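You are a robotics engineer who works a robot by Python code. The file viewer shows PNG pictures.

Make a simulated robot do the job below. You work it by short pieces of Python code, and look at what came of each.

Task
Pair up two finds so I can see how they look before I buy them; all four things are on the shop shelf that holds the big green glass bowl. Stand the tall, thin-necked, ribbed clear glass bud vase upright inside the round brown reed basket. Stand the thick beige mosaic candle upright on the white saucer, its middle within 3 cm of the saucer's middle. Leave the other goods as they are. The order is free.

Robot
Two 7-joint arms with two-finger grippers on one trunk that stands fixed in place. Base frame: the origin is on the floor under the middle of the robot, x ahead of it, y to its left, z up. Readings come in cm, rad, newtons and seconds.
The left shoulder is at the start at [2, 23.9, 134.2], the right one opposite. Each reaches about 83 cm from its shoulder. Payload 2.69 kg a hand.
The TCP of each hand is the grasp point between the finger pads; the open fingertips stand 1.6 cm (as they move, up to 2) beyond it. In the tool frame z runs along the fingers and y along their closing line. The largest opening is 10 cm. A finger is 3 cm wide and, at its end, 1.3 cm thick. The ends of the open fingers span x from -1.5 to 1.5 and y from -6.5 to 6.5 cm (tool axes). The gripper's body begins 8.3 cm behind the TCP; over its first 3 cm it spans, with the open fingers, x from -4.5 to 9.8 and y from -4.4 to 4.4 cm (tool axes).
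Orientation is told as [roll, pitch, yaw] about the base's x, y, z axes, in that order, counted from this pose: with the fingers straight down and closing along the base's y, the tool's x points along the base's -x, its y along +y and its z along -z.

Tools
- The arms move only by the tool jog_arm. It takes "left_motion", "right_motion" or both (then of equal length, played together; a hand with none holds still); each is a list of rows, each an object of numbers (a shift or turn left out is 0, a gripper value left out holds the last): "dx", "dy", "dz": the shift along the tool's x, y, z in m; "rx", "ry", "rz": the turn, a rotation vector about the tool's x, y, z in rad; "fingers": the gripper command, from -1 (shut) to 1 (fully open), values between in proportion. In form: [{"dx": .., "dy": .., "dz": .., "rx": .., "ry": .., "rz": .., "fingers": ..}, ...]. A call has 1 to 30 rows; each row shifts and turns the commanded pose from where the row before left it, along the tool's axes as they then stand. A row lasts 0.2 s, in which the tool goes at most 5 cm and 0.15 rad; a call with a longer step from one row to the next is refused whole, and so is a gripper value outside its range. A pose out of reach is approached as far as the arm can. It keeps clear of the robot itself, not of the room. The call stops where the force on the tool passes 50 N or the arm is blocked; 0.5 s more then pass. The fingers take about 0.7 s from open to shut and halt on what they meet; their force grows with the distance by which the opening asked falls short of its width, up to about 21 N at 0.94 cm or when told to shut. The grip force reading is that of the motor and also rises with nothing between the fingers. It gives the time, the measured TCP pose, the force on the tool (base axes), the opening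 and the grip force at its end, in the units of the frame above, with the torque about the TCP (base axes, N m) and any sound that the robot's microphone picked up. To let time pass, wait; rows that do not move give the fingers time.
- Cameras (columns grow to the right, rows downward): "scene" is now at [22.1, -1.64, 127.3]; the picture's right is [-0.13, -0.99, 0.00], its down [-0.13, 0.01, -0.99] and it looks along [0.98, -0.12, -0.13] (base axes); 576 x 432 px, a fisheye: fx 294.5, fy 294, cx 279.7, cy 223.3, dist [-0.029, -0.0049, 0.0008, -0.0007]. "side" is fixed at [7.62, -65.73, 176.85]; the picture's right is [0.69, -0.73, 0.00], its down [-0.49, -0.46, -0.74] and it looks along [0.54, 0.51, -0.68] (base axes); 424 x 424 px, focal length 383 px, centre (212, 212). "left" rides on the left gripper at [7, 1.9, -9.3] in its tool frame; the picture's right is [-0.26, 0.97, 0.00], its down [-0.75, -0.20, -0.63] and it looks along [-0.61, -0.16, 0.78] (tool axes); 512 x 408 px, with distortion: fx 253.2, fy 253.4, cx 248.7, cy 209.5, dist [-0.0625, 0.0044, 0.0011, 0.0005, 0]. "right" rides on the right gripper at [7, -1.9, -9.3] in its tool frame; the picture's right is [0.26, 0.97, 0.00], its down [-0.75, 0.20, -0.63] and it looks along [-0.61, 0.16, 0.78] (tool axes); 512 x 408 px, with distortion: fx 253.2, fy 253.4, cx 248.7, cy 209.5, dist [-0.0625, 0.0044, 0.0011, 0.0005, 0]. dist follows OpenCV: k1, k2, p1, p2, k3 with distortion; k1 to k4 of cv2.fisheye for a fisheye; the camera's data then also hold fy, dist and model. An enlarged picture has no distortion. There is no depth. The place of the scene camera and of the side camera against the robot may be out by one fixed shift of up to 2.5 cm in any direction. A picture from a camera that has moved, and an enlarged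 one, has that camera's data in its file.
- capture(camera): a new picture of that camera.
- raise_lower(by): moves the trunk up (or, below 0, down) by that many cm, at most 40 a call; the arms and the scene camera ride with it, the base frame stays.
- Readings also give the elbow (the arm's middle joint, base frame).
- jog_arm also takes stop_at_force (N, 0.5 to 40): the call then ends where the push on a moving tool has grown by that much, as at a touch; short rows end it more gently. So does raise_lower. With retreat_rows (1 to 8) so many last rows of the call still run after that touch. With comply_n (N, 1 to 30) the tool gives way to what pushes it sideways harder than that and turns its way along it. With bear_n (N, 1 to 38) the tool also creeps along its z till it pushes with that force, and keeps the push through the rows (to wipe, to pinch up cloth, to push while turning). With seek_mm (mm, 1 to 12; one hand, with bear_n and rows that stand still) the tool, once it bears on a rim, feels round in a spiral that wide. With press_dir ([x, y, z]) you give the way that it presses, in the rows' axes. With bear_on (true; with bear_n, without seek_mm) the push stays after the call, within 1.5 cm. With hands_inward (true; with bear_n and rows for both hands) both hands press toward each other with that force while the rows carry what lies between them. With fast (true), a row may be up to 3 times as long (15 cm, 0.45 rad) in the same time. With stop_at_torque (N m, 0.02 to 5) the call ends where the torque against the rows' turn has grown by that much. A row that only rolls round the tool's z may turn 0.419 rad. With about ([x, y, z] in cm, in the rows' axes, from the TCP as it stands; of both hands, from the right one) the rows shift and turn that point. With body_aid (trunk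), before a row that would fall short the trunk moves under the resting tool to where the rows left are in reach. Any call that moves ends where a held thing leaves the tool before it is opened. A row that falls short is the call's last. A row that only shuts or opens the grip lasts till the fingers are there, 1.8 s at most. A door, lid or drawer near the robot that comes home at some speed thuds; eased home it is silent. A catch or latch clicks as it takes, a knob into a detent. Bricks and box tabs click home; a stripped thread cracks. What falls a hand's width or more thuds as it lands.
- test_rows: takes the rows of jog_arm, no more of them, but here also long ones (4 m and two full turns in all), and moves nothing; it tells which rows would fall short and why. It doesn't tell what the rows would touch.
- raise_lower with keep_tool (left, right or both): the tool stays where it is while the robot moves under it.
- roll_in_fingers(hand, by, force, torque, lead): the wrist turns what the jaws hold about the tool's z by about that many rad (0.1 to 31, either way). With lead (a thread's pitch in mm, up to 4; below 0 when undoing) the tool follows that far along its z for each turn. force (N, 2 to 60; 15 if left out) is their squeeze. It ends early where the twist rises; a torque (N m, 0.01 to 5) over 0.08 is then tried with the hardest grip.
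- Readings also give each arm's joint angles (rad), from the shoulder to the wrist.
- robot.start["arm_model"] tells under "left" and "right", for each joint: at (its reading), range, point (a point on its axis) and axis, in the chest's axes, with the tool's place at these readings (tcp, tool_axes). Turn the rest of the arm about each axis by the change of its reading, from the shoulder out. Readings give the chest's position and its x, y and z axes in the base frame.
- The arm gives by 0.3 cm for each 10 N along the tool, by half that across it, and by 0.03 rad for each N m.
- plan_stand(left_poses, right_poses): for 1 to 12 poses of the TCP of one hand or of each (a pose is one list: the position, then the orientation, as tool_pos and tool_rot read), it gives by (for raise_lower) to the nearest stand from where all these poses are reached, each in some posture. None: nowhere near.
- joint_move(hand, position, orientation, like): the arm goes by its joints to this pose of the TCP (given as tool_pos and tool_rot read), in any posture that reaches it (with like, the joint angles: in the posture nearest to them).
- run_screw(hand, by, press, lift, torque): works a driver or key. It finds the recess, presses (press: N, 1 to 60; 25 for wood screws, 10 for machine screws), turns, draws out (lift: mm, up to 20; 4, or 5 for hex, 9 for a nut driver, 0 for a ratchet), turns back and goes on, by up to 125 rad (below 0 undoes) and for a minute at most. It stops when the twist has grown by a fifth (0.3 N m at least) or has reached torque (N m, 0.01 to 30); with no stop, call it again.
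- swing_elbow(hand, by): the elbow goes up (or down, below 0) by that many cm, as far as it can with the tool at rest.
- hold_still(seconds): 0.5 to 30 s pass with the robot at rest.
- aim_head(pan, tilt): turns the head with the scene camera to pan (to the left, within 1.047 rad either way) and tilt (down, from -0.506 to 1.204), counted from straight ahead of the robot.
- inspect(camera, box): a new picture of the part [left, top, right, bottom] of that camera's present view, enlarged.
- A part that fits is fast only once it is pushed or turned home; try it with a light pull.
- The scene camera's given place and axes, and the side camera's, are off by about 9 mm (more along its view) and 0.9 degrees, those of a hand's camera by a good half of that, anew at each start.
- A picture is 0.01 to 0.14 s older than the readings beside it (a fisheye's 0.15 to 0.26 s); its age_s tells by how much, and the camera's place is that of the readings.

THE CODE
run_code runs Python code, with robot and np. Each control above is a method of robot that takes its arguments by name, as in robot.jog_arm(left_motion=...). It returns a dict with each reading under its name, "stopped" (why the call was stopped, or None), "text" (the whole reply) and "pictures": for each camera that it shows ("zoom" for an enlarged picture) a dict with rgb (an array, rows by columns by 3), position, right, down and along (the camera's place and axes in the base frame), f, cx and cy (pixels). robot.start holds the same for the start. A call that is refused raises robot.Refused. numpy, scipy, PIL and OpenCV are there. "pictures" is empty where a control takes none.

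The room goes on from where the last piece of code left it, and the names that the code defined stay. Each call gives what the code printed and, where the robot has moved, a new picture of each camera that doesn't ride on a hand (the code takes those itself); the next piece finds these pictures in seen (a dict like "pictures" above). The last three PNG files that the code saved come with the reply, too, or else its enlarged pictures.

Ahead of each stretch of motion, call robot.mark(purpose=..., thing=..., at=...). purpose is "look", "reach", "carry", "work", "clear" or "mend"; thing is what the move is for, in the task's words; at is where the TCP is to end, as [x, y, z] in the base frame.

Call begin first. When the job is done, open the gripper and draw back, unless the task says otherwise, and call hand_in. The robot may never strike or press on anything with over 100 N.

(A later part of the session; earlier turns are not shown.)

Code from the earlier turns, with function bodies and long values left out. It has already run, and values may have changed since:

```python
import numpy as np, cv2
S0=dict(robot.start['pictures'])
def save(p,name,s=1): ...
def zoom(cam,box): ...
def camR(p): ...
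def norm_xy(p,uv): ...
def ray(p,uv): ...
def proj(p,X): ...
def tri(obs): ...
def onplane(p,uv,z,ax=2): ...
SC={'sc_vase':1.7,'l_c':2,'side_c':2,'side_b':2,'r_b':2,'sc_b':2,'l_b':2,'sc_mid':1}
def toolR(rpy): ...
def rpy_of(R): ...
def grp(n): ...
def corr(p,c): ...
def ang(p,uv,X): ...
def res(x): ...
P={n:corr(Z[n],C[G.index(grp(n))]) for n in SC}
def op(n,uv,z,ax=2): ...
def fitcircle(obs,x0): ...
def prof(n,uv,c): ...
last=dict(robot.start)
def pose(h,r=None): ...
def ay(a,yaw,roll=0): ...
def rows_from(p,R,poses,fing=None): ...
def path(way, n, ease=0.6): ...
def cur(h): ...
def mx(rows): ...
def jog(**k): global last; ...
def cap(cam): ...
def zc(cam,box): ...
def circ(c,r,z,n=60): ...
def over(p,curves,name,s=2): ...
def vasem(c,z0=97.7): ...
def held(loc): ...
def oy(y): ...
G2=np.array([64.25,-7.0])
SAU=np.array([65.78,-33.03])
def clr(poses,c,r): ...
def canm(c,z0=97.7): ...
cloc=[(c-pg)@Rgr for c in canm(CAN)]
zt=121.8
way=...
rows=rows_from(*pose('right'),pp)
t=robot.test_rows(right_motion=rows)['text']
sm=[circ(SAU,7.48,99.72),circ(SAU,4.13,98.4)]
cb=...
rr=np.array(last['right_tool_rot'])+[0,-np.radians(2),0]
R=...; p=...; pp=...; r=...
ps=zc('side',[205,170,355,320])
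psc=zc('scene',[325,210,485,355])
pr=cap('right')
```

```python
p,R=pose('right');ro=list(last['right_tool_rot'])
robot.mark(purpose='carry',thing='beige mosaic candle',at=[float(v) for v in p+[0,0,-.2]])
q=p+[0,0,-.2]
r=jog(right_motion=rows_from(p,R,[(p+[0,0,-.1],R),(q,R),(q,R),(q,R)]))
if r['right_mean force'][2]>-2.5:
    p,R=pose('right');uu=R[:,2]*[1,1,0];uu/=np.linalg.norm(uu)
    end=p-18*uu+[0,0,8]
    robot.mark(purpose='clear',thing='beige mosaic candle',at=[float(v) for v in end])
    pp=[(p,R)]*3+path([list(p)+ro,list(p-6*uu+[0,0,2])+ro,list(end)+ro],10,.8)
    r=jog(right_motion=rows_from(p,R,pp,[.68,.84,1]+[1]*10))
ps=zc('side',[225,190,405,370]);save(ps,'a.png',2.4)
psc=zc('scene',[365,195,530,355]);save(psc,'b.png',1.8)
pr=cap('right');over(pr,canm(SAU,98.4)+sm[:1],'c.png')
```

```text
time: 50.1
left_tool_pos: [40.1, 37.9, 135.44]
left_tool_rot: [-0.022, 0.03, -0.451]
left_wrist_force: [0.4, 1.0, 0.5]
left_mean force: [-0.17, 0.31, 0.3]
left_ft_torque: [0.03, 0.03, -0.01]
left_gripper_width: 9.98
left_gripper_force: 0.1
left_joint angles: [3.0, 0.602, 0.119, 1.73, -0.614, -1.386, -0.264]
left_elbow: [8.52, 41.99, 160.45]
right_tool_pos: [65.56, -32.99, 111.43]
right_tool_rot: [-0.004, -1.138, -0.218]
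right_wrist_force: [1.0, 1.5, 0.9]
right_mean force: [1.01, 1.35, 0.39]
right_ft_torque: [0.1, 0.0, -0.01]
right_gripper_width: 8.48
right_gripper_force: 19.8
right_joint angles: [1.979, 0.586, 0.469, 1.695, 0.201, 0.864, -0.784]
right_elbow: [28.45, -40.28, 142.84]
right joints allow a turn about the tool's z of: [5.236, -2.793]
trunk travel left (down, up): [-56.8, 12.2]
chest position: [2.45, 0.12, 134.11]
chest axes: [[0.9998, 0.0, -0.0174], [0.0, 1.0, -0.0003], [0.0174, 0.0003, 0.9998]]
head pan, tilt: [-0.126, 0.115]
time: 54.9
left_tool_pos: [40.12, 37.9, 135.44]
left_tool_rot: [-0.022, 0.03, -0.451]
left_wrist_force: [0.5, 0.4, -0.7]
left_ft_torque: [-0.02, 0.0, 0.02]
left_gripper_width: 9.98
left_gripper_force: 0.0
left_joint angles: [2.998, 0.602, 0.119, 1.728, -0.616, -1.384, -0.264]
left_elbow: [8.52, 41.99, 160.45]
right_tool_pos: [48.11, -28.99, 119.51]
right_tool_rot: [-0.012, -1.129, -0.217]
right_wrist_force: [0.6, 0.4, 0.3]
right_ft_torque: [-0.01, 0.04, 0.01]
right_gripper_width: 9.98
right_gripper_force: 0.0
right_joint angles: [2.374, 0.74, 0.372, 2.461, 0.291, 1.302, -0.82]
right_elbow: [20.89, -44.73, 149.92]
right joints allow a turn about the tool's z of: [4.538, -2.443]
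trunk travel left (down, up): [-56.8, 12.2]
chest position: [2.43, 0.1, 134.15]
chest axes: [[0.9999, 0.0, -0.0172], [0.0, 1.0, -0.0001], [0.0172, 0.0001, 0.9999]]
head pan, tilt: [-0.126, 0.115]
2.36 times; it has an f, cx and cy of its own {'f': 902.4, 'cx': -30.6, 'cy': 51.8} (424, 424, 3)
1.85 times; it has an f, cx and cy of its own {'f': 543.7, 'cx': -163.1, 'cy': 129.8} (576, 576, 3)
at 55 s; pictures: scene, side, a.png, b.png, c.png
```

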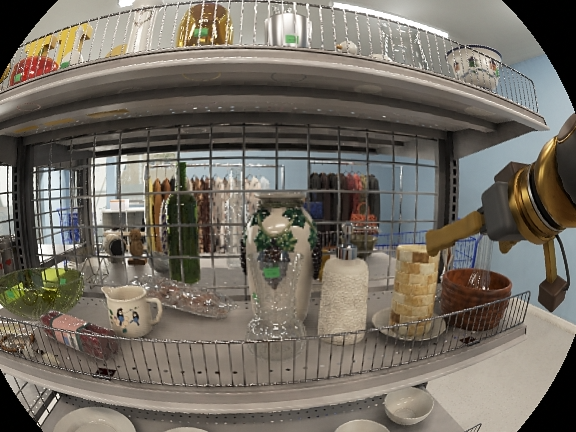

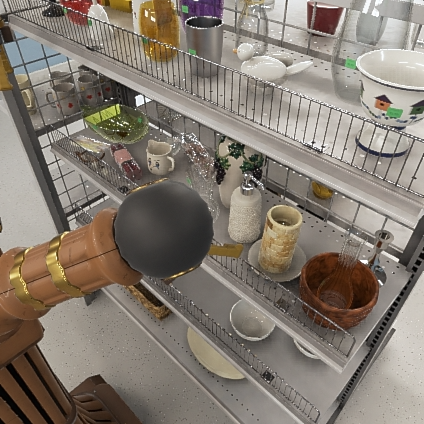

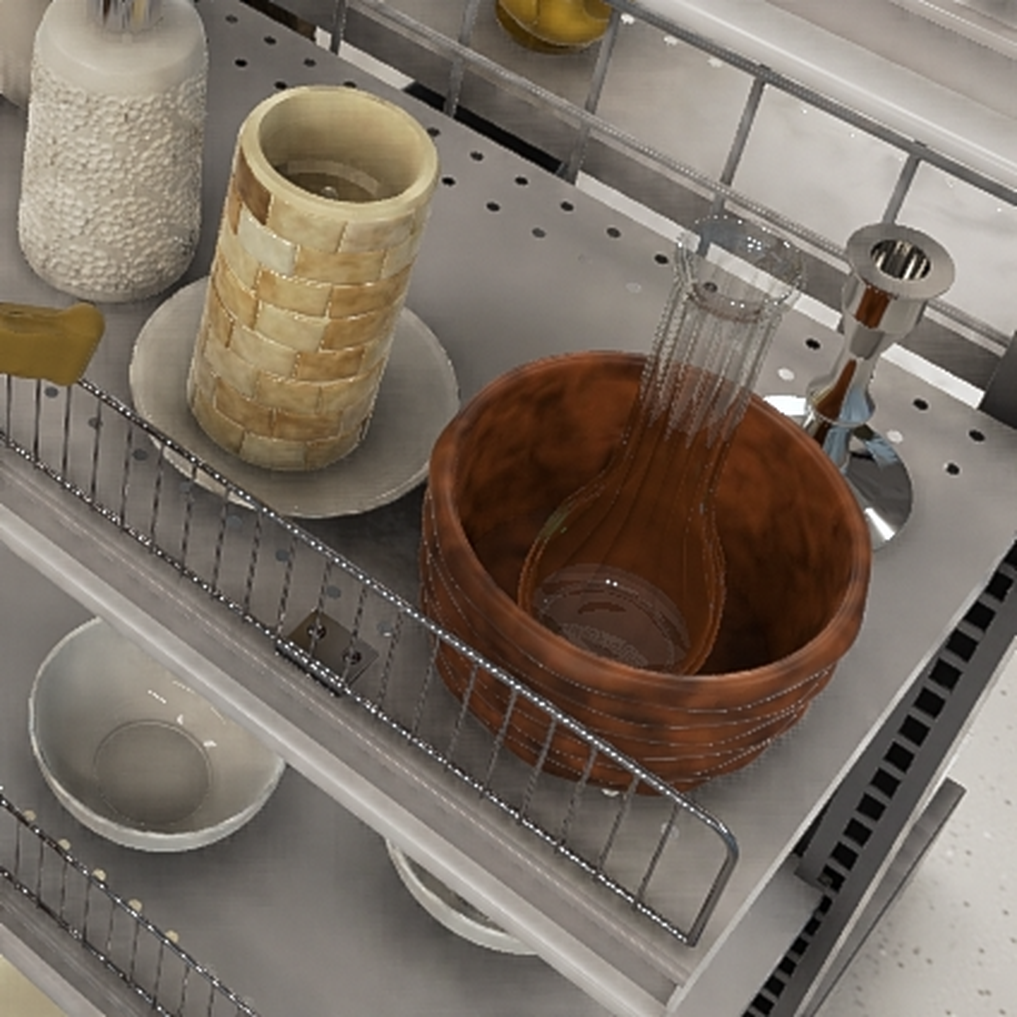

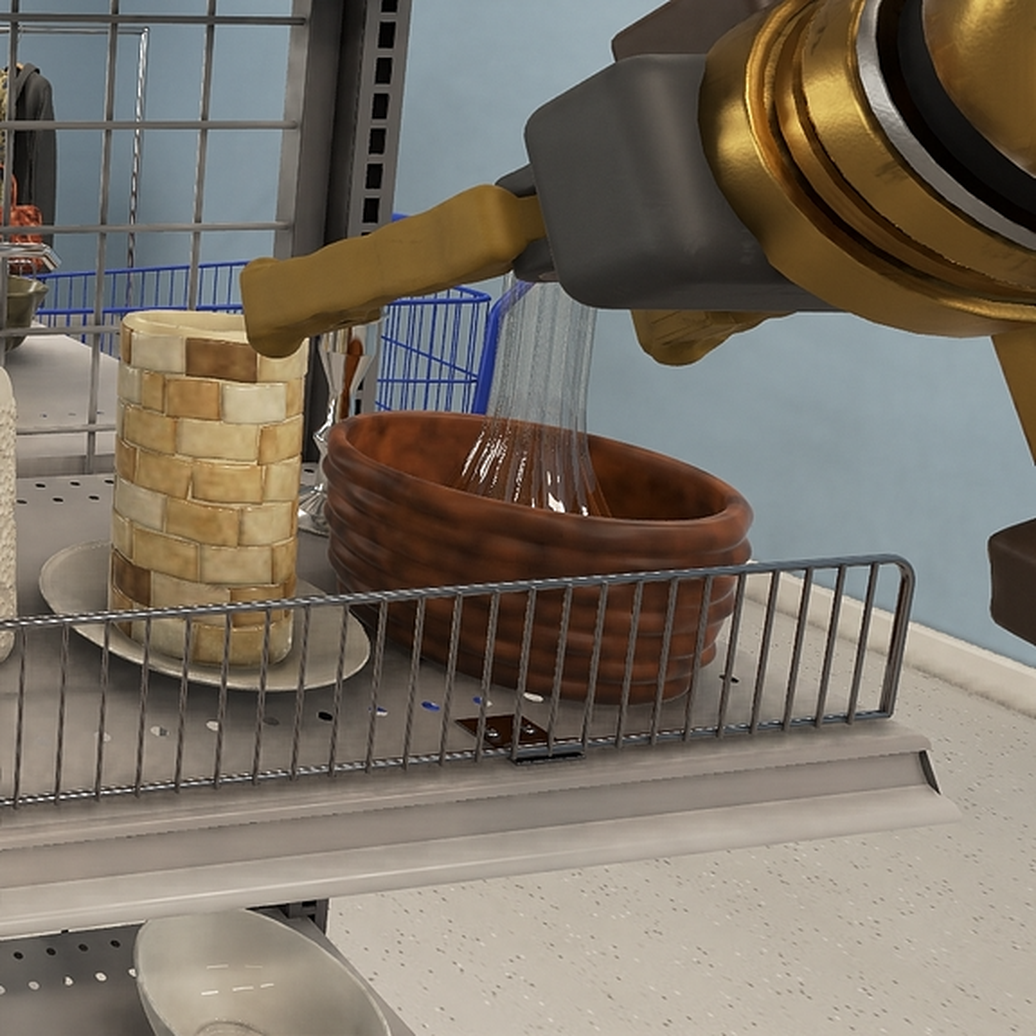

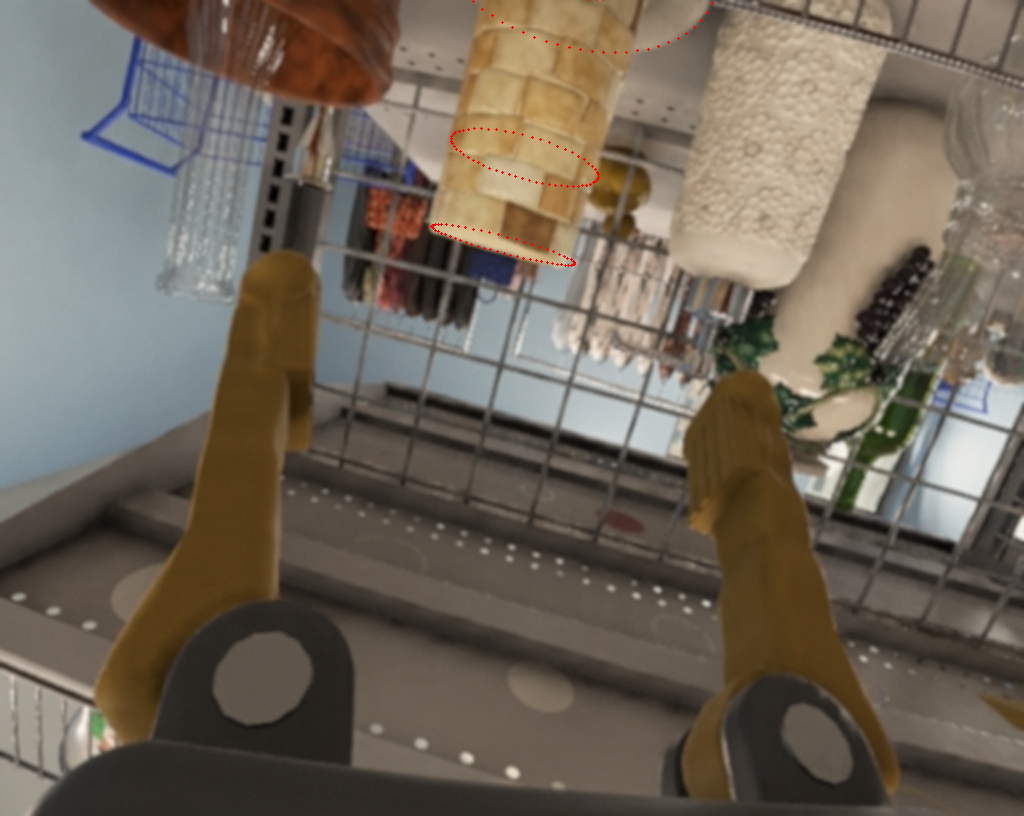

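```python
P['side_k']=ps;P['sc_k']=psc
cb=fitcircle({'side_k':[(189,400),(210,438),(245,461),(300,471),(345,457),(366,432)],'sc_k':[(125,636),(170,657),(230,666),(275,662),(290,650)]},[65.3,-33,98.7,4.1])[0]
ct=fitcircle({'side_k':[(238,140),(325,85),(400,108),(439,168),(360,217)],'sc_k':[(121,322),(170,310),(230,313)]},[65.7,-33,114.3,4.1])[0]
sa=fitcircle({'side_k':[(130,375),(170,297),(459,400),(330,517),(430,328)],'sc_k':[(39,578),(100,540),(369,650),(280,691)]},[65.7,-33,99.7,7.4])[0]
print(cb,ct,sa,'offset',np.linalg.norm((cb[:2]+ct[:2])/2-sa[:2]),'lean',np.degrees(np.linalg.norm(ct[:2]-cb[:2])/(ct[2]-cb[2])))
a=S0['scene']['rgb'][180:400];b=robot.capture(camera='scene')['pictures']['scene']['rgb'][180:400]
save(np.vstack([a,b]),'a.png',2.2)
```

```text
[ 65.21 -32.69  99.14   4.27] [ 66.09 -32.97 114.16   4.04] [ 65.72 -32.95  99.74   7.47] offset 0.13892443989449854 lean 3.5227051603507205
at 55 s; pictures: a.png
```

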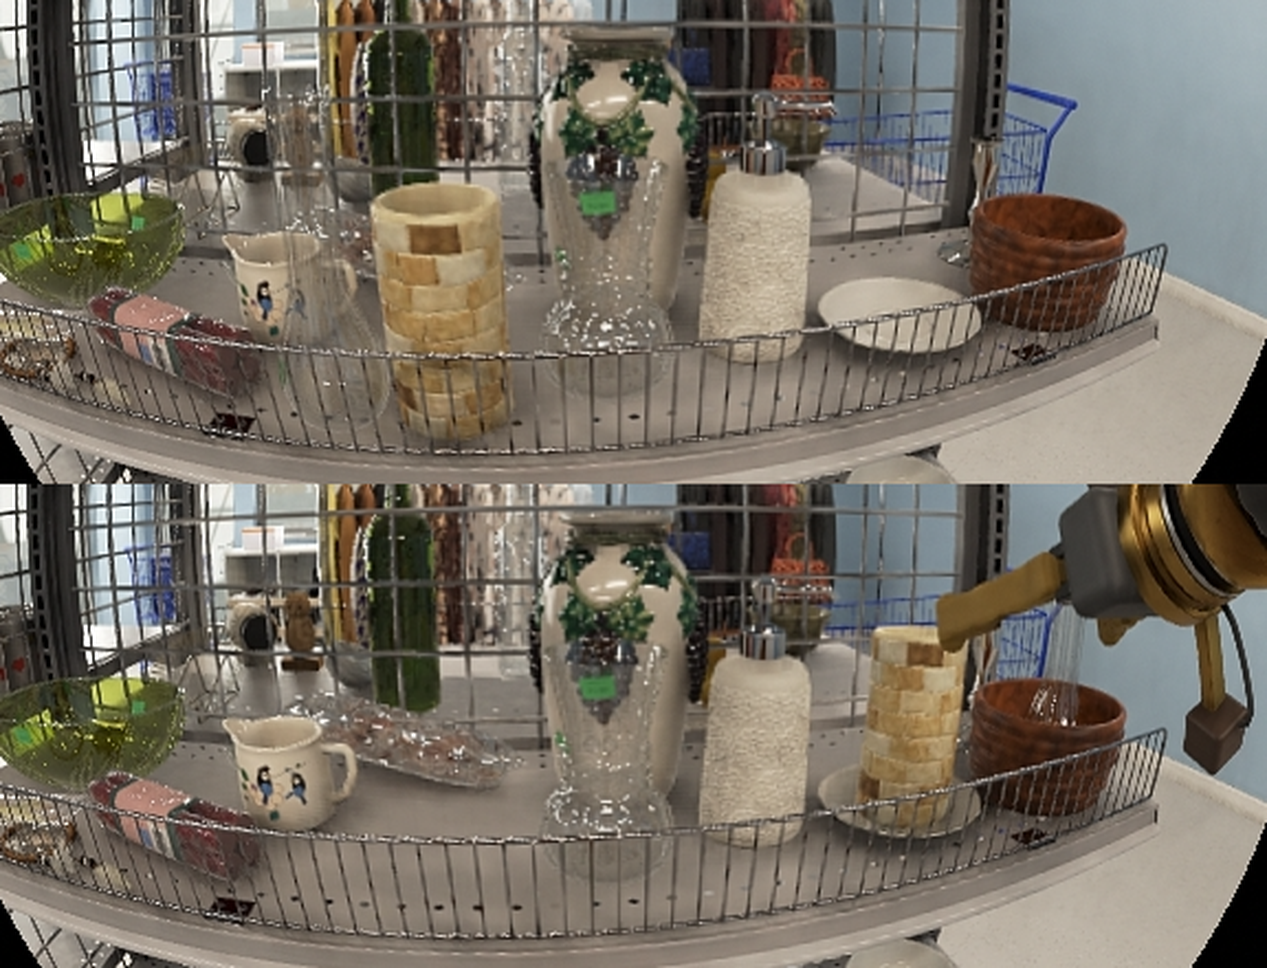

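Request:
hand_in()

```text
Handed in.
```

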